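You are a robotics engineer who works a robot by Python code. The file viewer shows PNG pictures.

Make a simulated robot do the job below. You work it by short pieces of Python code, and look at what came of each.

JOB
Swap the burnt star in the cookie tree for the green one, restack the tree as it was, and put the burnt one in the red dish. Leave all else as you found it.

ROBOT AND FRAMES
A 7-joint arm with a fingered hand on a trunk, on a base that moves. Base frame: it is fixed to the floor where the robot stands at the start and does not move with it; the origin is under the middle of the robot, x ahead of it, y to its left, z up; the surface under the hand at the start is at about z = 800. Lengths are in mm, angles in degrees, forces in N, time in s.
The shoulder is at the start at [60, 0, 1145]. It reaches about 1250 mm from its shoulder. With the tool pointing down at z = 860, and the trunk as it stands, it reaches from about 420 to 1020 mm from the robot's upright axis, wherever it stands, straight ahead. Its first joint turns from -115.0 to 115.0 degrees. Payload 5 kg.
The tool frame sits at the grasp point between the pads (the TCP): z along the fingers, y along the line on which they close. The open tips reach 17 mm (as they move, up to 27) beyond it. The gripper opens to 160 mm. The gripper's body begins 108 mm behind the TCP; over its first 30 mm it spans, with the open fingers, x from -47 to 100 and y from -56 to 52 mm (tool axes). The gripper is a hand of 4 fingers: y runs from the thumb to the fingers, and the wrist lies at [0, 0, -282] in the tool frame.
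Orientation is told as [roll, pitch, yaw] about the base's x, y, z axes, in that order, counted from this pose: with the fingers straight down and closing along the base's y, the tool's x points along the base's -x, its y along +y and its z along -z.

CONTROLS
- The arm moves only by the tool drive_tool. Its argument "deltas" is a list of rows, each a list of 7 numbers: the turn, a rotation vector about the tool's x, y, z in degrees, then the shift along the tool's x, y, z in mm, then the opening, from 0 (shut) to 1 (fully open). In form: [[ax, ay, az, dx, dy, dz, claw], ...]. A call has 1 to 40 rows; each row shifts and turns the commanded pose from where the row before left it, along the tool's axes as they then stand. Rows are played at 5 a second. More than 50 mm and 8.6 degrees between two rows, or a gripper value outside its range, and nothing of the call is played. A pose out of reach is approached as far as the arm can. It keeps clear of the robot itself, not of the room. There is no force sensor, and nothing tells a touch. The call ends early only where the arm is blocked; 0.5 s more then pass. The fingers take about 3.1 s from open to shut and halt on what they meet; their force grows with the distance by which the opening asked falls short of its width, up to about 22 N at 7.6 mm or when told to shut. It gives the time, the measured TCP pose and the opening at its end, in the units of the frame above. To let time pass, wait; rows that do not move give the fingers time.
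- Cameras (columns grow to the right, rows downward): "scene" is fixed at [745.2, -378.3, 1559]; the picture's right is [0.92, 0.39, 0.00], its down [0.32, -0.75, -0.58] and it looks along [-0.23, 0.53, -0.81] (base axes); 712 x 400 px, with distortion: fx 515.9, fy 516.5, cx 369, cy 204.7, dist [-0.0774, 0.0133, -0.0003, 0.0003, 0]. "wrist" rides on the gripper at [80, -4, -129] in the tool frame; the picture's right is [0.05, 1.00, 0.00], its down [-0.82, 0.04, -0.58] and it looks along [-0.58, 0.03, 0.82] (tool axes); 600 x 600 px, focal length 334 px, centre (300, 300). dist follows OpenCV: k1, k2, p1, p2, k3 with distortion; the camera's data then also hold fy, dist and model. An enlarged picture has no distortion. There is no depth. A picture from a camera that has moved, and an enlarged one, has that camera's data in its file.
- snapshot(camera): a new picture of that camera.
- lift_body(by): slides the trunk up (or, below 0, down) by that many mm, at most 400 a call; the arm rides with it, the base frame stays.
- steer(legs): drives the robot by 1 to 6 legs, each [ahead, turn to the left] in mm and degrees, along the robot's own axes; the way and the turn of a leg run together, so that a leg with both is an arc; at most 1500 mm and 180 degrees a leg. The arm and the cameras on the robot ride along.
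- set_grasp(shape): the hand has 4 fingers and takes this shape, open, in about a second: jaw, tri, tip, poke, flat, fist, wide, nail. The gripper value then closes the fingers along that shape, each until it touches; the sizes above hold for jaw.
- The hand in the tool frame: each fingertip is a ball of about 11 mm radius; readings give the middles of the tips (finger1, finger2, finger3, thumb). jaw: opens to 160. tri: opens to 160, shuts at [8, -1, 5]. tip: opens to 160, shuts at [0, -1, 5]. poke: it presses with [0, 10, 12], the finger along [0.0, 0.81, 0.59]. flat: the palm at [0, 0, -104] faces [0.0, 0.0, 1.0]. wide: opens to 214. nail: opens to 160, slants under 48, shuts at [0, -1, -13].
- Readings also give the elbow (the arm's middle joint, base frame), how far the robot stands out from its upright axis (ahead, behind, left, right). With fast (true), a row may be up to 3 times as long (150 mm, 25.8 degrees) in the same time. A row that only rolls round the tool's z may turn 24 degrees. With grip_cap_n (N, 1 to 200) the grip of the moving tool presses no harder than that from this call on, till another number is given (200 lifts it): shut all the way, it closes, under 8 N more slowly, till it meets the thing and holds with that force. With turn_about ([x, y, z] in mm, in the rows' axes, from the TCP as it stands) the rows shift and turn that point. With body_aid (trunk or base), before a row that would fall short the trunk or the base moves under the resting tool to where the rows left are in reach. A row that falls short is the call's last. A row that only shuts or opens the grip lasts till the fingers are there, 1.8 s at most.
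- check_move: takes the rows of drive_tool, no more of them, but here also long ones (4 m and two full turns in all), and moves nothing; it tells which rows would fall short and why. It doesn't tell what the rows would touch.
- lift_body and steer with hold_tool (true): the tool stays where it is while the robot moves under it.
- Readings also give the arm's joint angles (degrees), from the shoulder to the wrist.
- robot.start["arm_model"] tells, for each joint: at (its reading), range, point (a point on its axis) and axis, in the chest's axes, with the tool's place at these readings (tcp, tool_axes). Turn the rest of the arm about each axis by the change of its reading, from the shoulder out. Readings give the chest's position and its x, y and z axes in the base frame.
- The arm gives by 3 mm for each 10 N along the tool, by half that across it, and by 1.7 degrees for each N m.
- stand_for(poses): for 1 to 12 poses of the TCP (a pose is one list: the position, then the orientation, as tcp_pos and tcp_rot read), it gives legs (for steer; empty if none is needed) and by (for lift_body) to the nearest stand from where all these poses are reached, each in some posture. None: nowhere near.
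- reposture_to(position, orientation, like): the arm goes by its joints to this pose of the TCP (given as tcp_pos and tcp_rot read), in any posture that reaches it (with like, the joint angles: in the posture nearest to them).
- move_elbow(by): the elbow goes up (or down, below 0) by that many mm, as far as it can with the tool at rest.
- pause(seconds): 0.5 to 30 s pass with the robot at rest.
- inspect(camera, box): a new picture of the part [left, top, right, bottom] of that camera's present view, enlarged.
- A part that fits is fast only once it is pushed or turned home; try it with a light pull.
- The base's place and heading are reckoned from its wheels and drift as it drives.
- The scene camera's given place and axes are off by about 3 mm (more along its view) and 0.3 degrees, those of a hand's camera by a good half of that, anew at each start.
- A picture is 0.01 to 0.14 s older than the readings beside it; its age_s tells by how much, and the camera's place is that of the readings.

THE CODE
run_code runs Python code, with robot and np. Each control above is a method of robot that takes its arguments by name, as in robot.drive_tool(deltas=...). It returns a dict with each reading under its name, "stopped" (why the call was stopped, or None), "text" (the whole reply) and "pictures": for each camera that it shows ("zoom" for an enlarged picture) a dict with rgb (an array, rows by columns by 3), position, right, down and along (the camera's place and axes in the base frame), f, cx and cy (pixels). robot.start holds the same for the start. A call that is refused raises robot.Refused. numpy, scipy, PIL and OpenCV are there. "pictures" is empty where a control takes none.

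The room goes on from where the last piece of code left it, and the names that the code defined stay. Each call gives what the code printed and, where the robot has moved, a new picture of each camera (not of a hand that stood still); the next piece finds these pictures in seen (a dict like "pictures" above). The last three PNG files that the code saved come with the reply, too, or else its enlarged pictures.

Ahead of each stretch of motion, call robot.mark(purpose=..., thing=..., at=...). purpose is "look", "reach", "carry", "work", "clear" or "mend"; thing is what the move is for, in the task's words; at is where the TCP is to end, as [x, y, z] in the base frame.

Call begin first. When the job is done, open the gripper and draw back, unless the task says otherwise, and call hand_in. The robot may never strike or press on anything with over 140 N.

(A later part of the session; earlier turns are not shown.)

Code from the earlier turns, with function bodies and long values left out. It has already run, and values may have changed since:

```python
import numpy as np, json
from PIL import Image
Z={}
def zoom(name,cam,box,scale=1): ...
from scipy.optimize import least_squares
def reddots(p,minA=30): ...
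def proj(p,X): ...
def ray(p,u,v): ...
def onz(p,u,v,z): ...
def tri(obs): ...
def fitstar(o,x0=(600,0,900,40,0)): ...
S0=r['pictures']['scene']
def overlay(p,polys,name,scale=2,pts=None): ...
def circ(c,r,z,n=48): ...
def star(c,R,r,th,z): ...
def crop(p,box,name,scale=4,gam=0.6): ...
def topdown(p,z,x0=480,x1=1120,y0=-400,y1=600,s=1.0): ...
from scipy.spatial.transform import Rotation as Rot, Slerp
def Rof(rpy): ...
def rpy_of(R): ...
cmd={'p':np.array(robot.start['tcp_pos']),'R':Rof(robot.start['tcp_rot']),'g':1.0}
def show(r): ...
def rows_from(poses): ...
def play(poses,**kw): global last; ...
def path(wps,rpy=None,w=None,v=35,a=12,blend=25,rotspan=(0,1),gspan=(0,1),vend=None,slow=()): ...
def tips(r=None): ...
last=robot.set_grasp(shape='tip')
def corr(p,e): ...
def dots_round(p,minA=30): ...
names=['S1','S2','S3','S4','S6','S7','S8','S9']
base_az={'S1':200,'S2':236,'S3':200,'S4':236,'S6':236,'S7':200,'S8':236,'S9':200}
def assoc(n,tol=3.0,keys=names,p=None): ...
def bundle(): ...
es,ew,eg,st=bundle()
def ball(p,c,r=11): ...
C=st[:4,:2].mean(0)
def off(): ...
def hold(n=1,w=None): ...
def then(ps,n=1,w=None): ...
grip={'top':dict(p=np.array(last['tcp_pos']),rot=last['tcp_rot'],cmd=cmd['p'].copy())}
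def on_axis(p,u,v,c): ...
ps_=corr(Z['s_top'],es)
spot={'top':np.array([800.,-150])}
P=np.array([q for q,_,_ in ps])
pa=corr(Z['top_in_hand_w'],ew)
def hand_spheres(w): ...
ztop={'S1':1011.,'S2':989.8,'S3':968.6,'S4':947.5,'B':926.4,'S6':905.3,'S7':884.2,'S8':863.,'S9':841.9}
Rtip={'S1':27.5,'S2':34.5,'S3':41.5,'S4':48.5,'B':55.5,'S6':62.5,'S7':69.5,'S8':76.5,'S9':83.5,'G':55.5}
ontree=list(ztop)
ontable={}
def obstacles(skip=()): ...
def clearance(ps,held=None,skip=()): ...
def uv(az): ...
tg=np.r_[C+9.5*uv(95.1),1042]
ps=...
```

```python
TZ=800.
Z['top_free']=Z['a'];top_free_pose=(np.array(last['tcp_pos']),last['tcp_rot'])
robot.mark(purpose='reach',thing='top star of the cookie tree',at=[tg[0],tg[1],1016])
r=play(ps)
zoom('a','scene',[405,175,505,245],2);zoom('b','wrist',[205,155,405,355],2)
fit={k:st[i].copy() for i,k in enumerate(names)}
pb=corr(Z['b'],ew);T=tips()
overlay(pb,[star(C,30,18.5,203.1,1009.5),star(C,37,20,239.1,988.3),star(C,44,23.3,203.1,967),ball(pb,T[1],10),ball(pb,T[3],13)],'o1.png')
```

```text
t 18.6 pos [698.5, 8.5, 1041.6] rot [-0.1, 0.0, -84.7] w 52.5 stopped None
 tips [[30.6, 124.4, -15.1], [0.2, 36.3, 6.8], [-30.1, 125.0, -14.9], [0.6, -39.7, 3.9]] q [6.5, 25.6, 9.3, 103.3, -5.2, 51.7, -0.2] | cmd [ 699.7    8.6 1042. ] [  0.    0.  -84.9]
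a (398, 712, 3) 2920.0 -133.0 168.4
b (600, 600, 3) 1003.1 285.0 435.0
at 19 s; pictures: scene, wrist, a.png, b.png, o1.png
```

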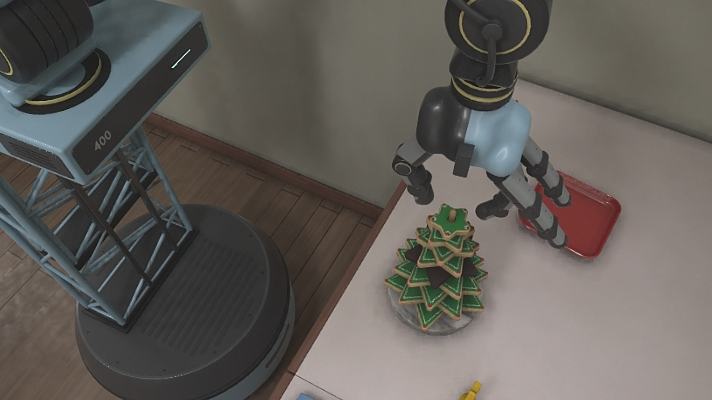

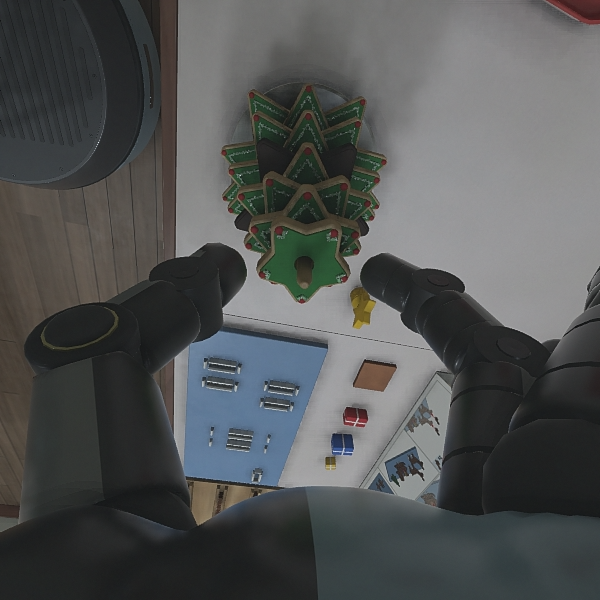

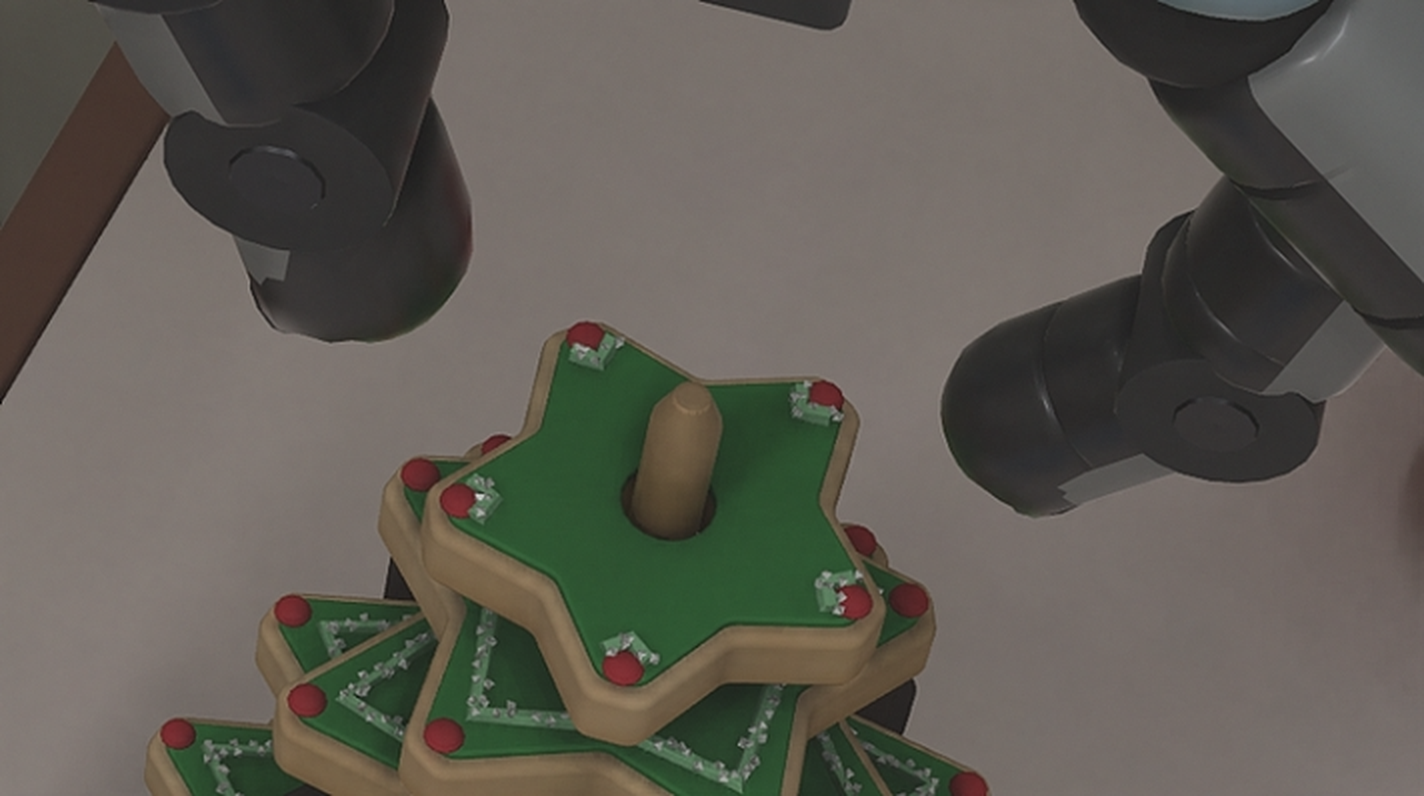

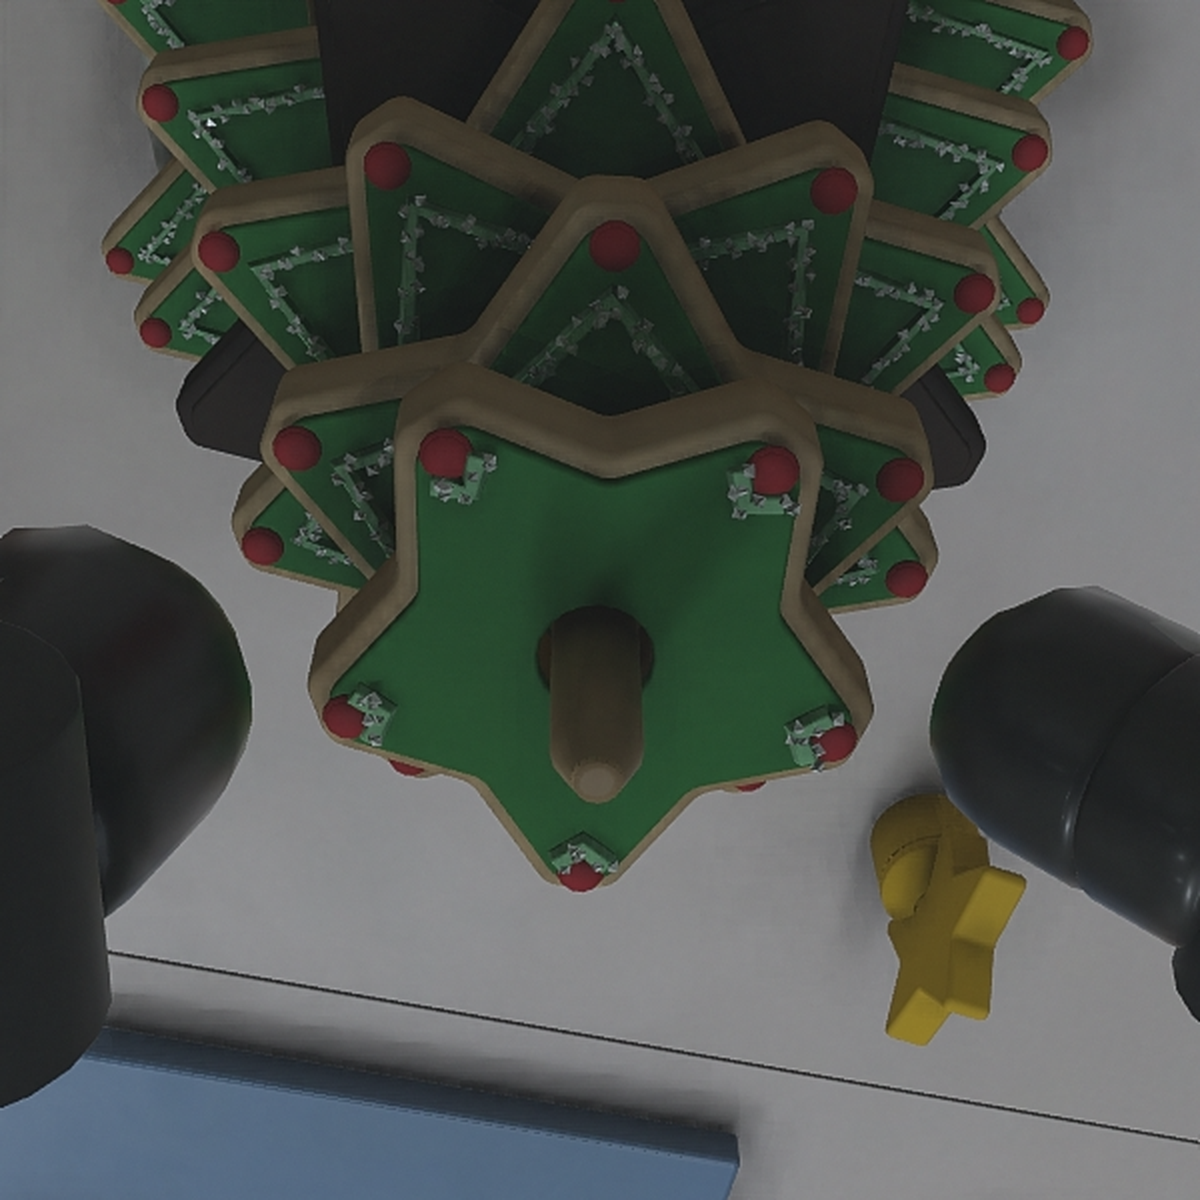

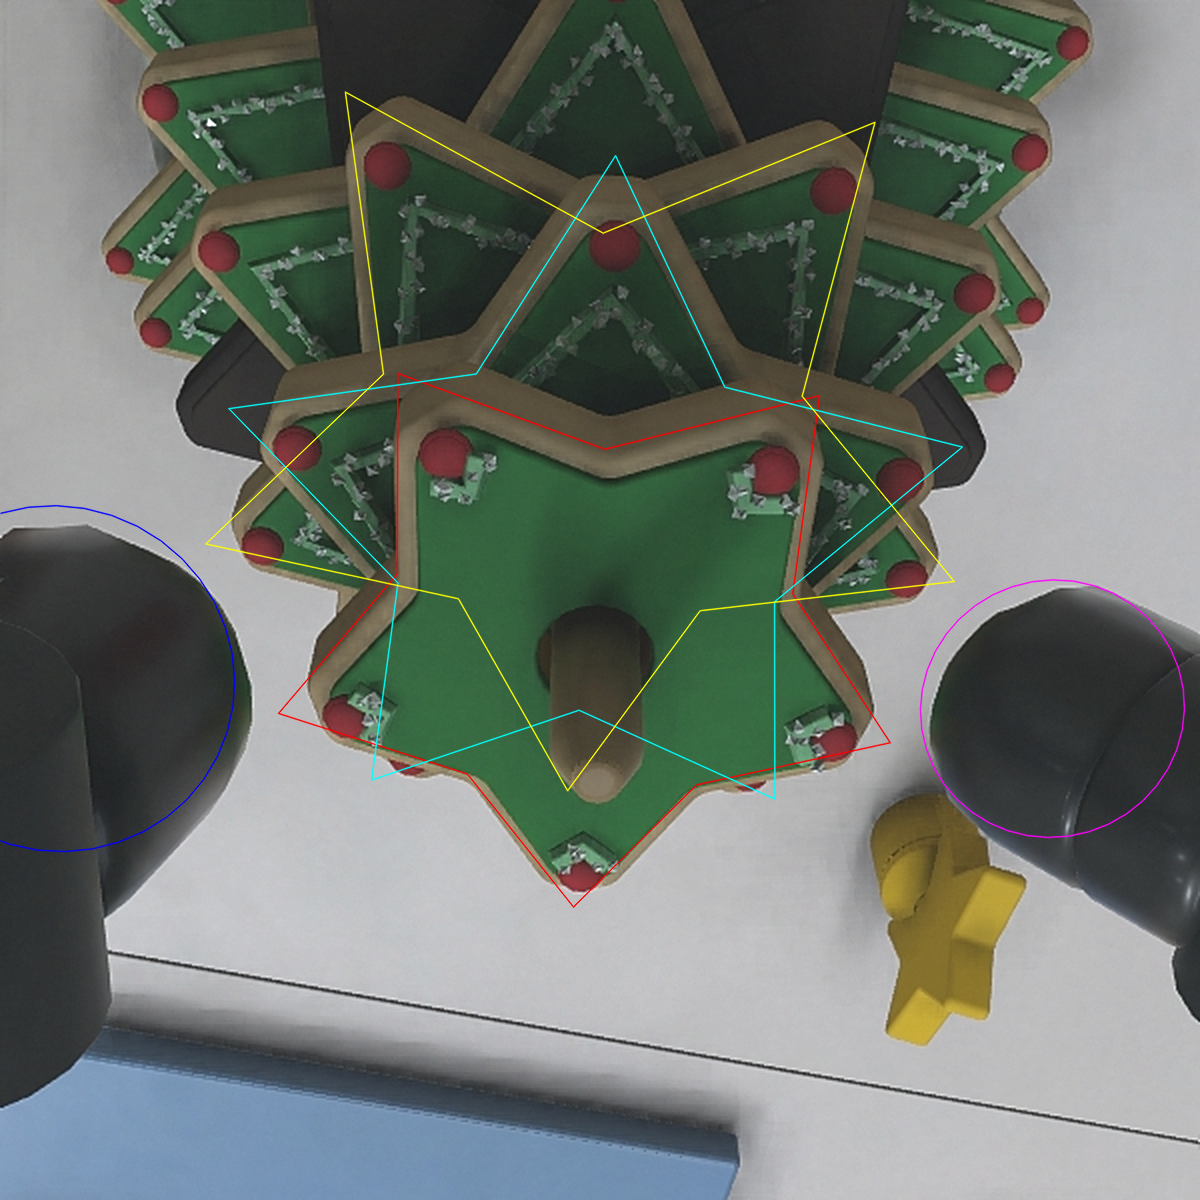

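```python
ps=path([[700.1,8.6,1016]],w=46,v=12,a=6)
r=play(then(ps,1,0),grip_cap_n=10)
zoom('a','scene',[405,180,505,250],2);zoom('b','wrist',[205,200,405,400],2)
```

```text
t 21.0 pos [699.0, 9.2, 1015.3] rot [-0.1, 0.0, -84.7] w 31.9 stopped None
 tips [[29.8, 113.8, -6.1], [0.2, 25.8, 5.7], [-29.7, 113.9, -6.3], [0.2, -29.0, 4.7]] q [6.2, 27.4, 9.0, 104.2, -5.6, 49.0, 0.2] | cmd [ 700.1    8.6 1016. ] [  0.    0.  -84.9]
a (398, 712, 3) 2920.0 -133.0 140.1
b (600, 600, 3) 1003.1 285.0 300.0
at 21 s; pictures: scene, wrist, a.png, b.png
```

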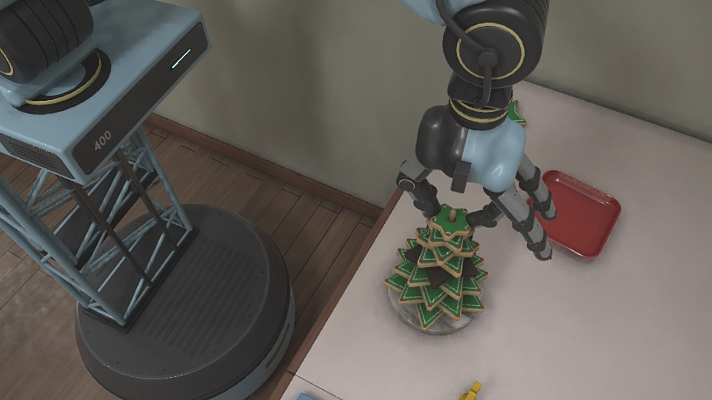

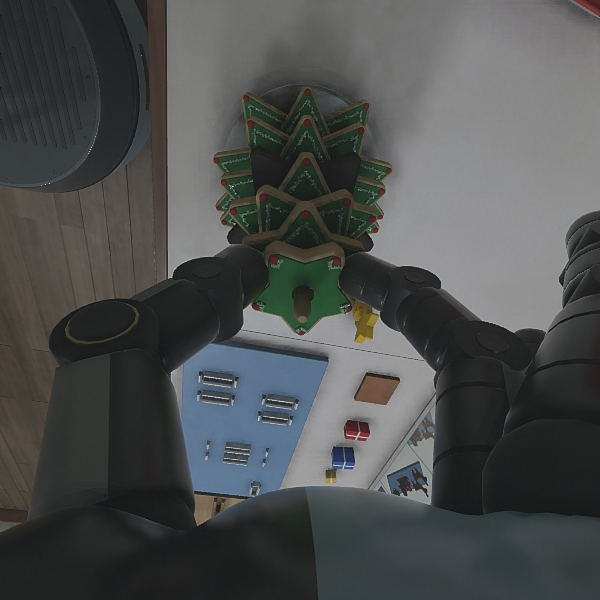

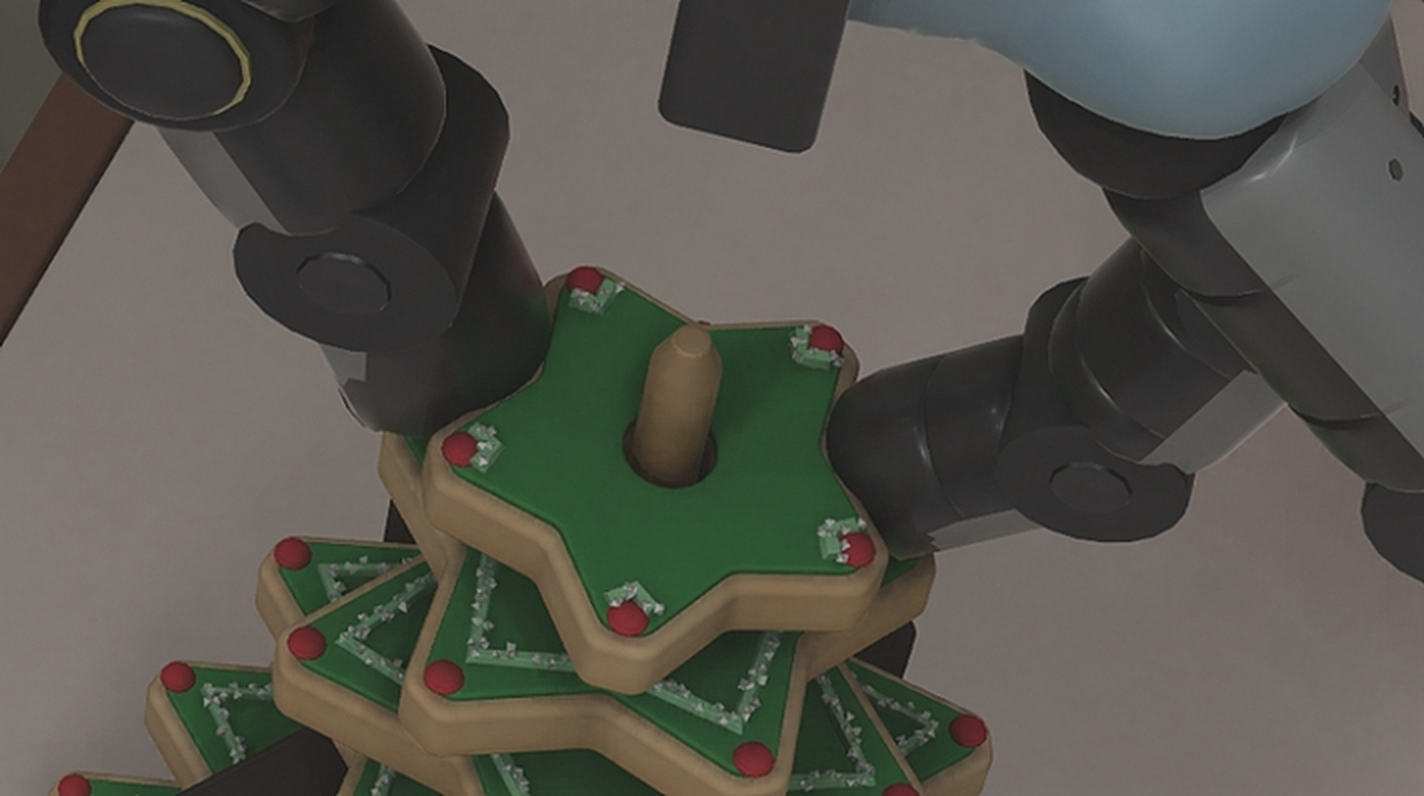

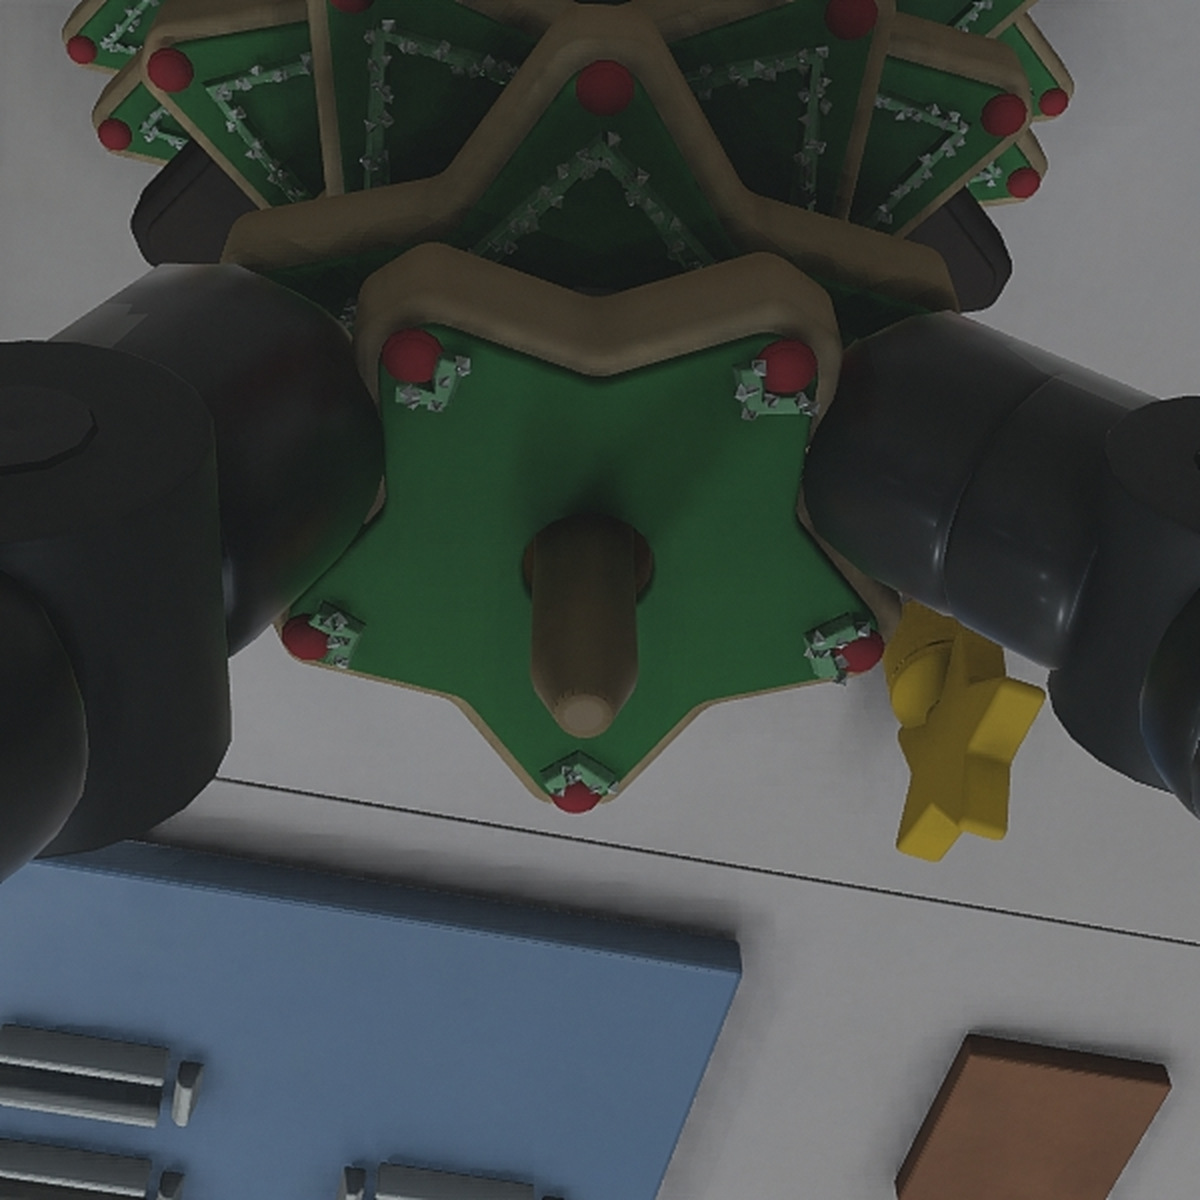

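```python
grip['S1']=dict(p=np.array(last['tcp_pos']),rot=last['tcp_rot'],cmd=cmd['p'].copy());Z['S1_grip']=Z['b']
robot.mark(purpose='carry',thing='top star of the cookie tree',at=[880,-65,817])
ps=path([cmd['p']+[0,0,52]],v=10,a=5)
r=play(ps)
zoom('a','scene',[400,170,520,245],2);zoom('b','wrist',[205,150,405,350],2)
```

```text
t 22.9 pos [699.7, 6.5, 1067.2] rot [-0.1, 0.0, -84.7] w 33.0 stopped None
 tips [[30.4, 102.0, 0.4], [0.1, 26.5, 6.3], [-30.4, 102.3, 1.1], [0.2, -29.0, 4.7]] q [6.6, 24.1, 9.3, 101.9, -4.8, 54.5, -0.6] | cmd [ 700.1    8.6 1068. ] [  0.    0.  -84.9]
a (398, 712, 3) 2719.5 -126.5 183.7
b (600, 600, 3) 1003.1 285.0 450.0
at 23 s; pictures: scene, wrist, a.png, b.png
```

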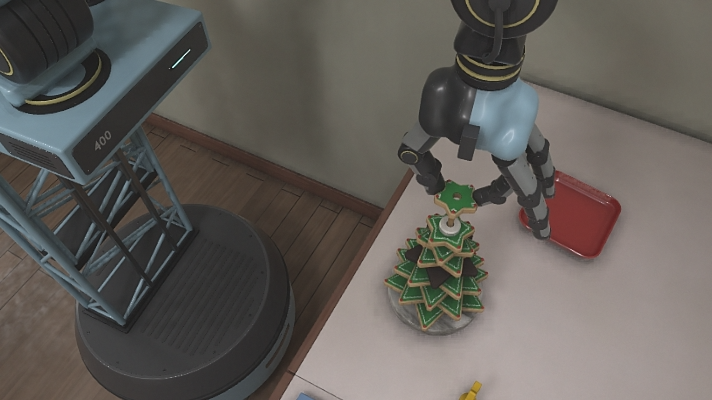

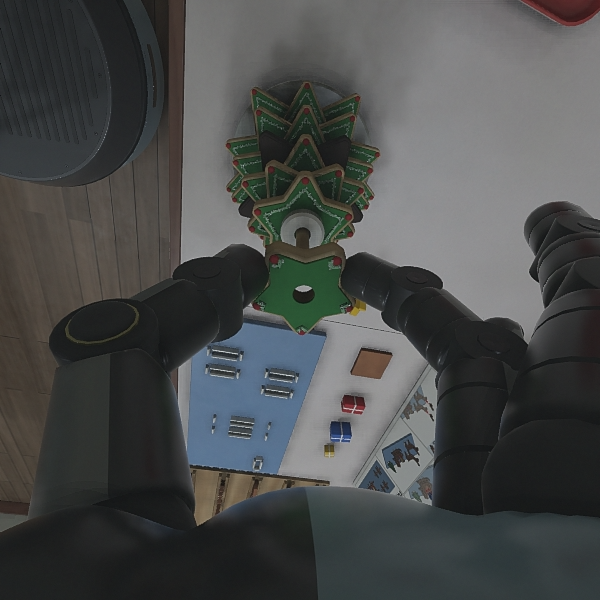

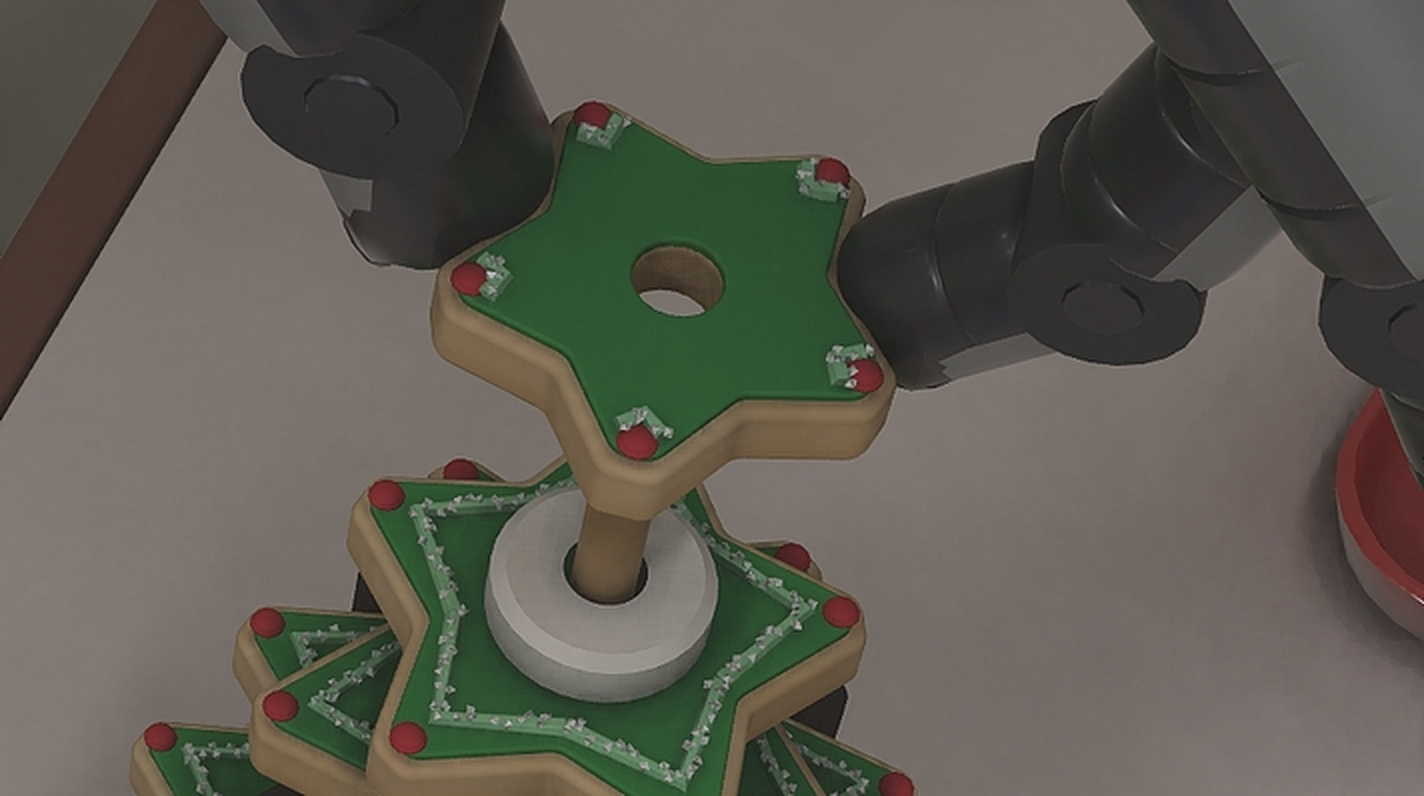

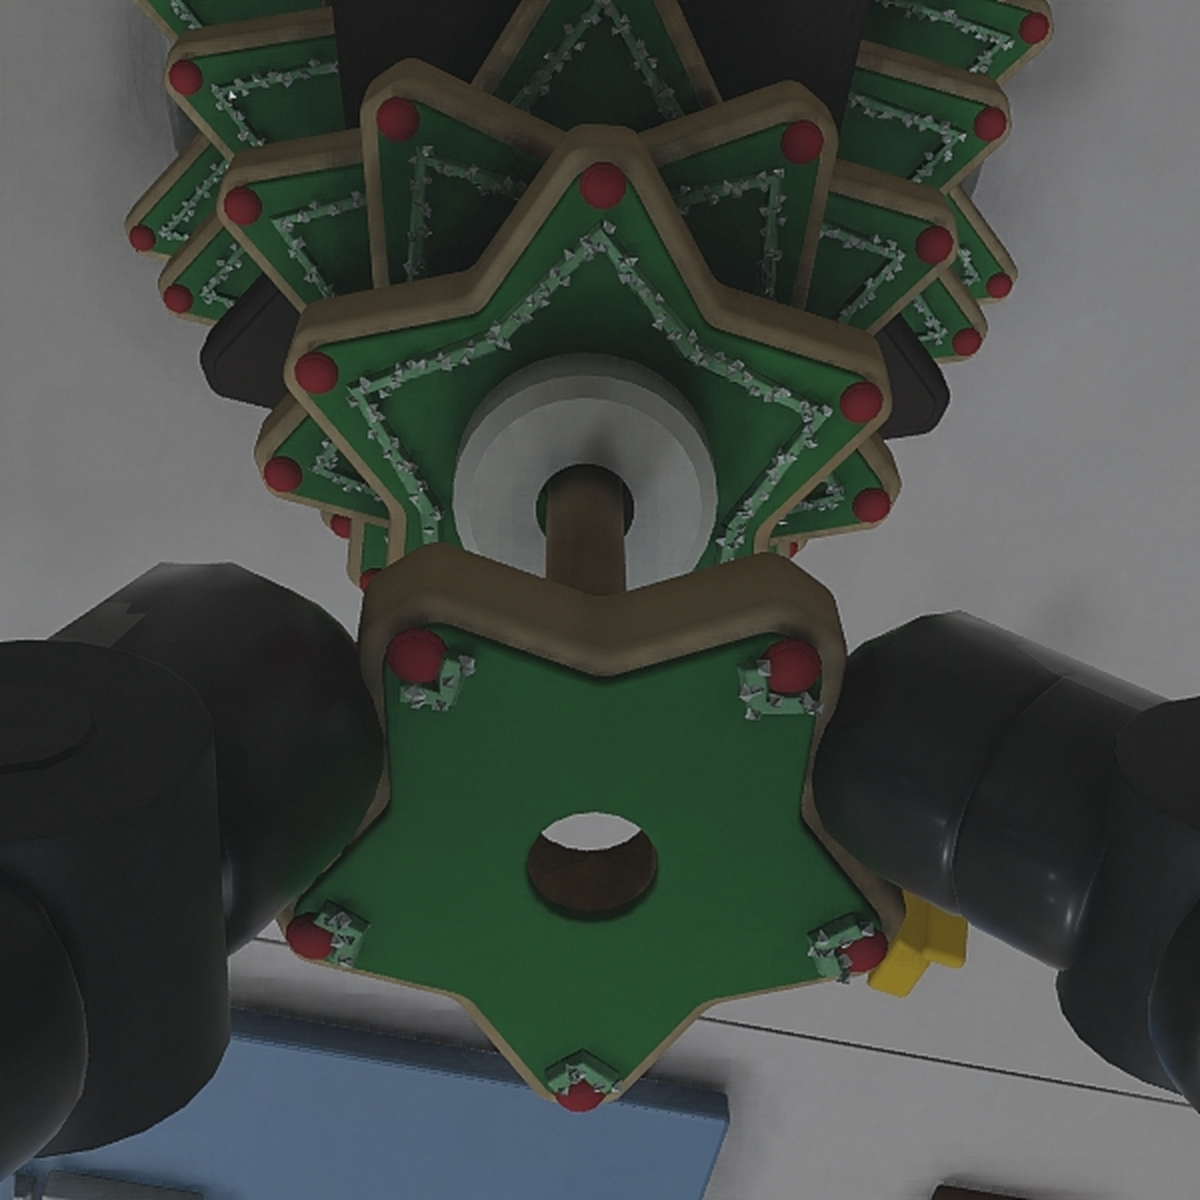

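```python
pa=corr(Z['a'],es);pb=corr(Z['b'],ew)
print('spacer top',on_axis(pa,606/2,569/2,C),on_axis(pb,586/2,511/2,C))
def stardots(k,x=None):
    x=fit[k] if x is None else x;A=np.radians(base_az[k]+72*np.arange(5)+x[4]);return np.stack([x[0]+x[3]*np.cos(A),x[1]+x[3]*np.sin(A),np.full(5,x[2])],-1)
def cam_vs_tree(p,keys,tol=2.5):
    """how far the tree appears shifted from its model in this (corrected) picture"""
    D=dots_round(p);M=np.concatenate([stardots(k) for k in keys]);U=proj(p,M);dist=np.linalg.norm(M-p['position'],axis=1)
    pr=[]
    for d in D:
        e=np.linalg.norm(U-np.array(d[:2]),axis=1)*dist/p['f'];i=e.argmin()
        if e[i]<tol and d[2]/(np.pi/4*(p['f']/dist[i])**2)>12: pr.append((i,d[0],d[1]))
    I=[a for a,_,_ in pr];O=np.array([[b,c] for _,b,c in pr])
    s=least_squares(lambda x:np.r_[((proj(p,M[I]+x)-O)*dist[I,None]/p['f']).ravel()/.15,x/2],np.zeros(3),loss='soft_l1')
    return s.x.round(2),len(pr),round(float(np.sqrt(np.mean(s.fun[:-3]**2))*.15),2)
print(cam_vs_tree(pb,names[1:]),cam_vs_tree(corr(Z['S1_grip'],ew),names[1:]),cam_vs_tree(pa,names[1:]))
overlay(pb,[circ(C,14,999.5),circ(C,14,990),star(C,37,21.5,239.1,988.3)],'o1.png')
```

```text
spacer top [ 700.69807169   -0.80340341 1000.48992231] [ 698.87939784   -1.08423056 1000.71514585]
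(array([-1.95, -0.48, -0.72]), 16, 0.18) (array([-0.25, -0.6 ,  0.31]), 6, 0.06) (array([-0.01, -0.03,  0.05]), 5, 0.04)
at 23 s; pictures: o1.png
```

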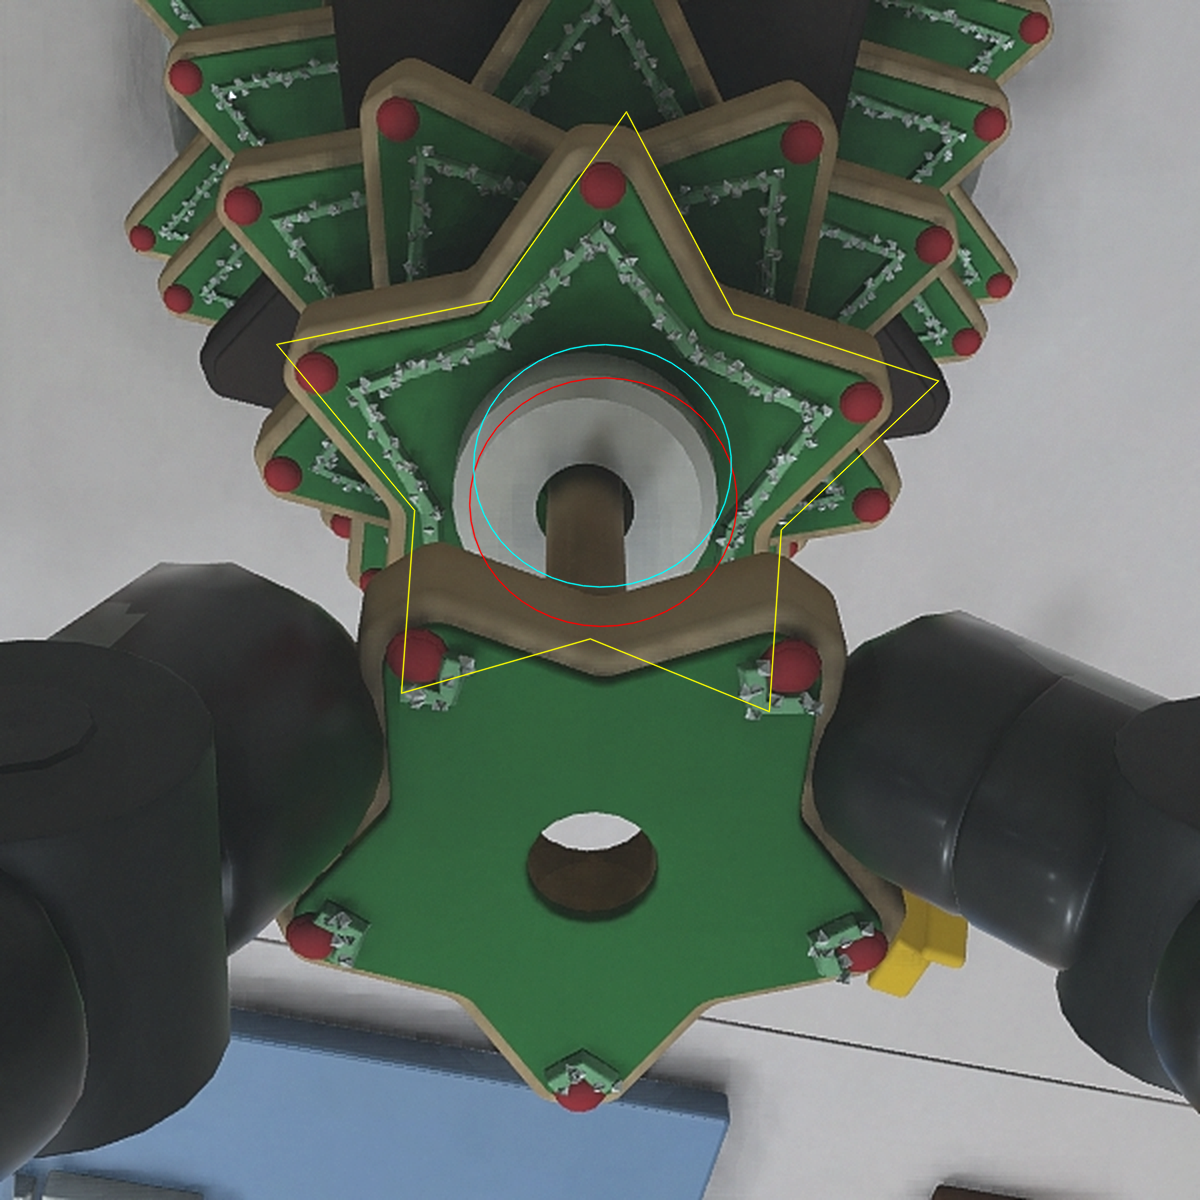

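```python
ontree.remove('S1');ztop['sp1']=997.5;Rtip['sp1']=14;ontree.append('sp1')
zbot={k:ztop[k]-10.6 for k in ztop}
spot['S1']=np.array([882.,-75]);tg=np.r_[spot['S1']+9.5*uv(95.1),816.5]
ps=path([[tg[0],tg[1],1068],tg],v=45,blend=130,slow=[(-22,0,9),(-7,0,3.5)])
print(len(ps),clearance(ps,held=([-9.5,0,15],28,33)))
r=play(ps)
zoom('b','wrist',[205,180,405,380],2)
```

```text
16 {'rod': (20, 1), 'S9': (37, 15), 'top': (38, 15)}
t 26.5 pos [880.2, -66.5, 818.7] rot [-0.4, -0.1, -84.7] w 33.2 stopped None
 tips [[29.4, 101.3, 2.5], [0.4, 26.8, 6.2], [-30.1, 101.4, 2.6], [0.2, -29.0, 4.7]] q [8.5, 58.8, 6.9, 72.3, -7.9, 49.8, -5.0] | cmd [881.2 -65.5 816.5] [  0.    0.  -84.9]
b (600, 600, 3) 1003.1 285.0 360.0
at 26 s; pictures: scene, wrist, b.png
```

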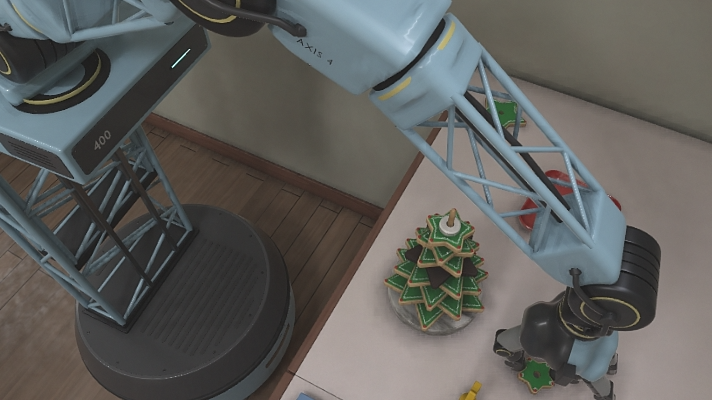

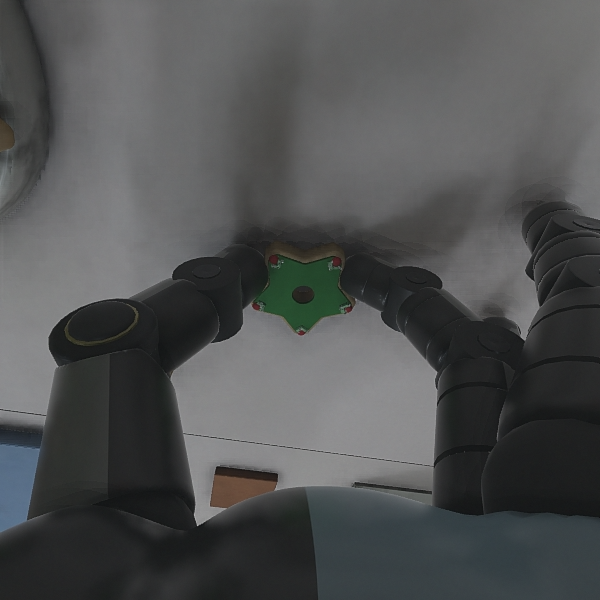

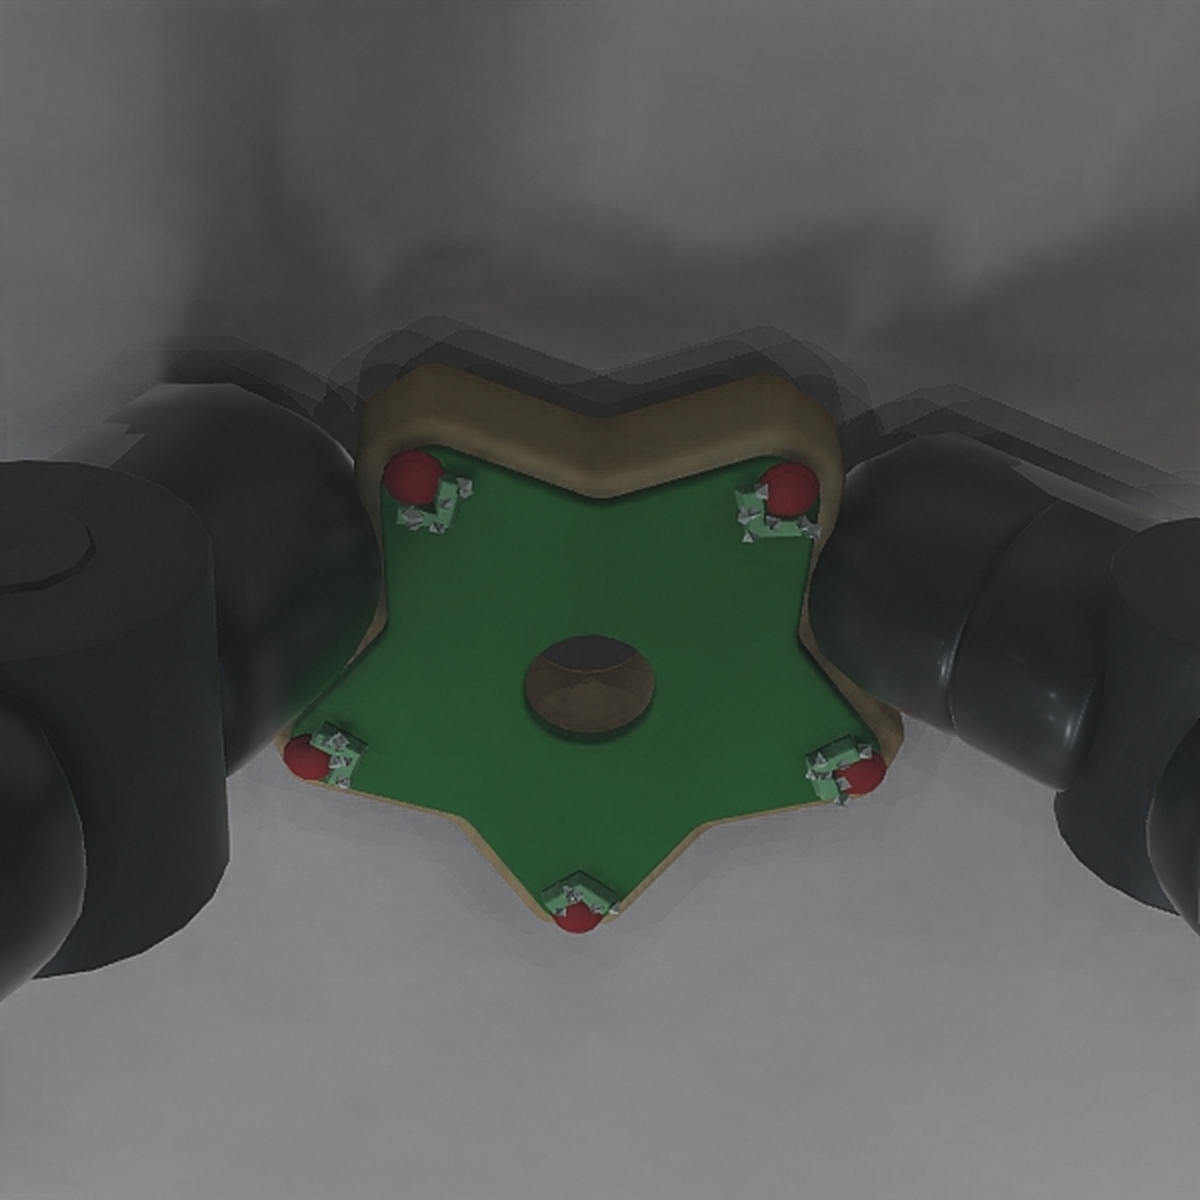

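```python
rdot={'S1':23.85,'S2':30.6,'S3':37.6,'S4':44.5,'G':51.5}
def fit_free(pics,r,x0,tol=5,tilt=False,verbose=True):
    """star pose (cx,cy,z of dots,azimuth of a tip[,tilt]) from red dots in corrected pictures"""
    def model(x):
        A=np.radians(x[3]+72*np.arange(5));L=np.stack([r*np.cos(A),r*np.sin(A),np.zeros(5)],-1)
        if len(x)>4: L=L@Rot.from_rotvec([x[4],x[5],0],degrees=True).as_matrix().T
        return L+x[:3]
    x=np.array(list(x0)+([0,0] if tilt else []),float)
    for it,t in enumerate((tol,max(tol/2,2.5))):
        M=model(x);pr=[]
        for p in pics:
            U=proj(p,M);dist=np.linalg.norm(M-p['position'],axis=1)
            for d in reddots(p,20):
                e=np.linalg.norm(U-np.array(d[:2]),axis=1)*dist/p['f'];i=e.argmin();ar=d[2]/(np.pi/4*(p['f']/dist[i])**2)
                if e[i]<t and 7<ar<32: pr.append((p,i,d[0],d[1],dist[i]/p['f'],1 if ar>15 else .35))
        def res(x):
            M=model(x);return np.concatenate([(proj(p,M[i])[0]-[u,v])*s*wt/.15 for p,i,u,v,s,wt in pr]+[[(x[2]-x0[2])/4]])
        s=least_squares(res,x,loss='soft_l1');x=s.x
    if verbose: print('  fit',x.round(2),'n',len(pr),'rms',round(float(np.sqrt(np.mean(s.fun**2))*.15),2))
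    return x
def zs(X,half=45,name='a',scale=2):
    u,v=proj(S0,X)[0];h=half;w=h*712/400
    l=np.clip(u-w,0,712-2*w);t=np.clip(v-h,0,400-2*h)
    p=robot.inspect(camera='scene',box=[int(l),int(t),int(l+2*w),int(t+2*h)])['pictures']['zoom'];Z[name]=p
    im=Image.fromarray(p['rgb']);im.resize((im.width*scale,im.height*scale),Image.LANCZOS).save(name+'.png');return corr(p,es)
def zw(box,name='b',scale=2):
    p=robot.inspect(camera='wrist',box=box)['pictures']['zoom'];Z[name]=p
    im=Image.fromarray(p['rgb']);im.resize((int(im.width*scale),int(im.height*scale)),Image.LANCZOS).save(name+'.png');return corr(p,ew)
pa=zs([882,-75,812],35);pb=corr(Z['b'],ew)
x0=[881,-76,815,131.1]
fit_free([pa],23.85,x0);fit_free([pb],23.85,x0);fit_free([pa,pb],23.85,x0)
ps=path([cmd['p']+[0,0,-2]],v=2,a=3)
r=play(ps)
robot.mark(purpose='clear',thing='top star of the cookie tree',at=[881,-65,860])
r=play(hold(1,50))
pa=zs([882,-75,812],35);pb=zw([205,180,405,380])
x0=[881,-76,812,131.1]
fit_free([pa],23.85,x0);fit_free([pb],23.85,x0);pose={'S1':fit_free([pa,pb],23.85,x0)}
```

```text
fit [881.44 -77.53 818.85 131.73] n 4 rms 0.1
  fit [882.61 -76.29 815.11 132.31] n 5 rms 0.05
  fit [882.13 -76.12 815.29 131.78] n 9 rms 0.15
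t 27.0 pos [880.2, -66.6, 818.3] rot [-0.4, -0.1, -84.7] w 33.9 stopped None
 tips [[30.3, 96.1, 3.9], [0.0, 24.5, 4.9], [-29.8, 94.1, 4.4], [0.2, -29.0, 4.7]] q [8.5, 58.9, 6.9, 72.1, -7.9, 49.9, -5.0] | cmd [881.2 -65.5 814.5] [  0.    0.  -84.9]
t 28.7 pos [879.9, -67.2, 817.4] rot [-0.3, -0.1, -84.7] w 50.8 stopped None
 tips [[30.5, 120.8, -11.2], [0.2, 31.4, 5.3], [-30.5, 117.9, -9.3], [0.2, -39.0, 4.3]] q [8.5, 58.8, 6.9, 72.3, -7.9, 49.6, -5.0] | cmd [881.2 -65.5 814.5] [  0.    0.  -84.9]
  fit [882.64 -76.55 812.28 131.63] n 5 rms 0.09
  fit [881.69 -77.54 809.7  131.62] n 5 rms 0.05
  fit [882.64 -76.33 811.69 131.7 ] n 10 rms 0.28
at 29 s; pictures: scene, wrist, a.png, b.png
```

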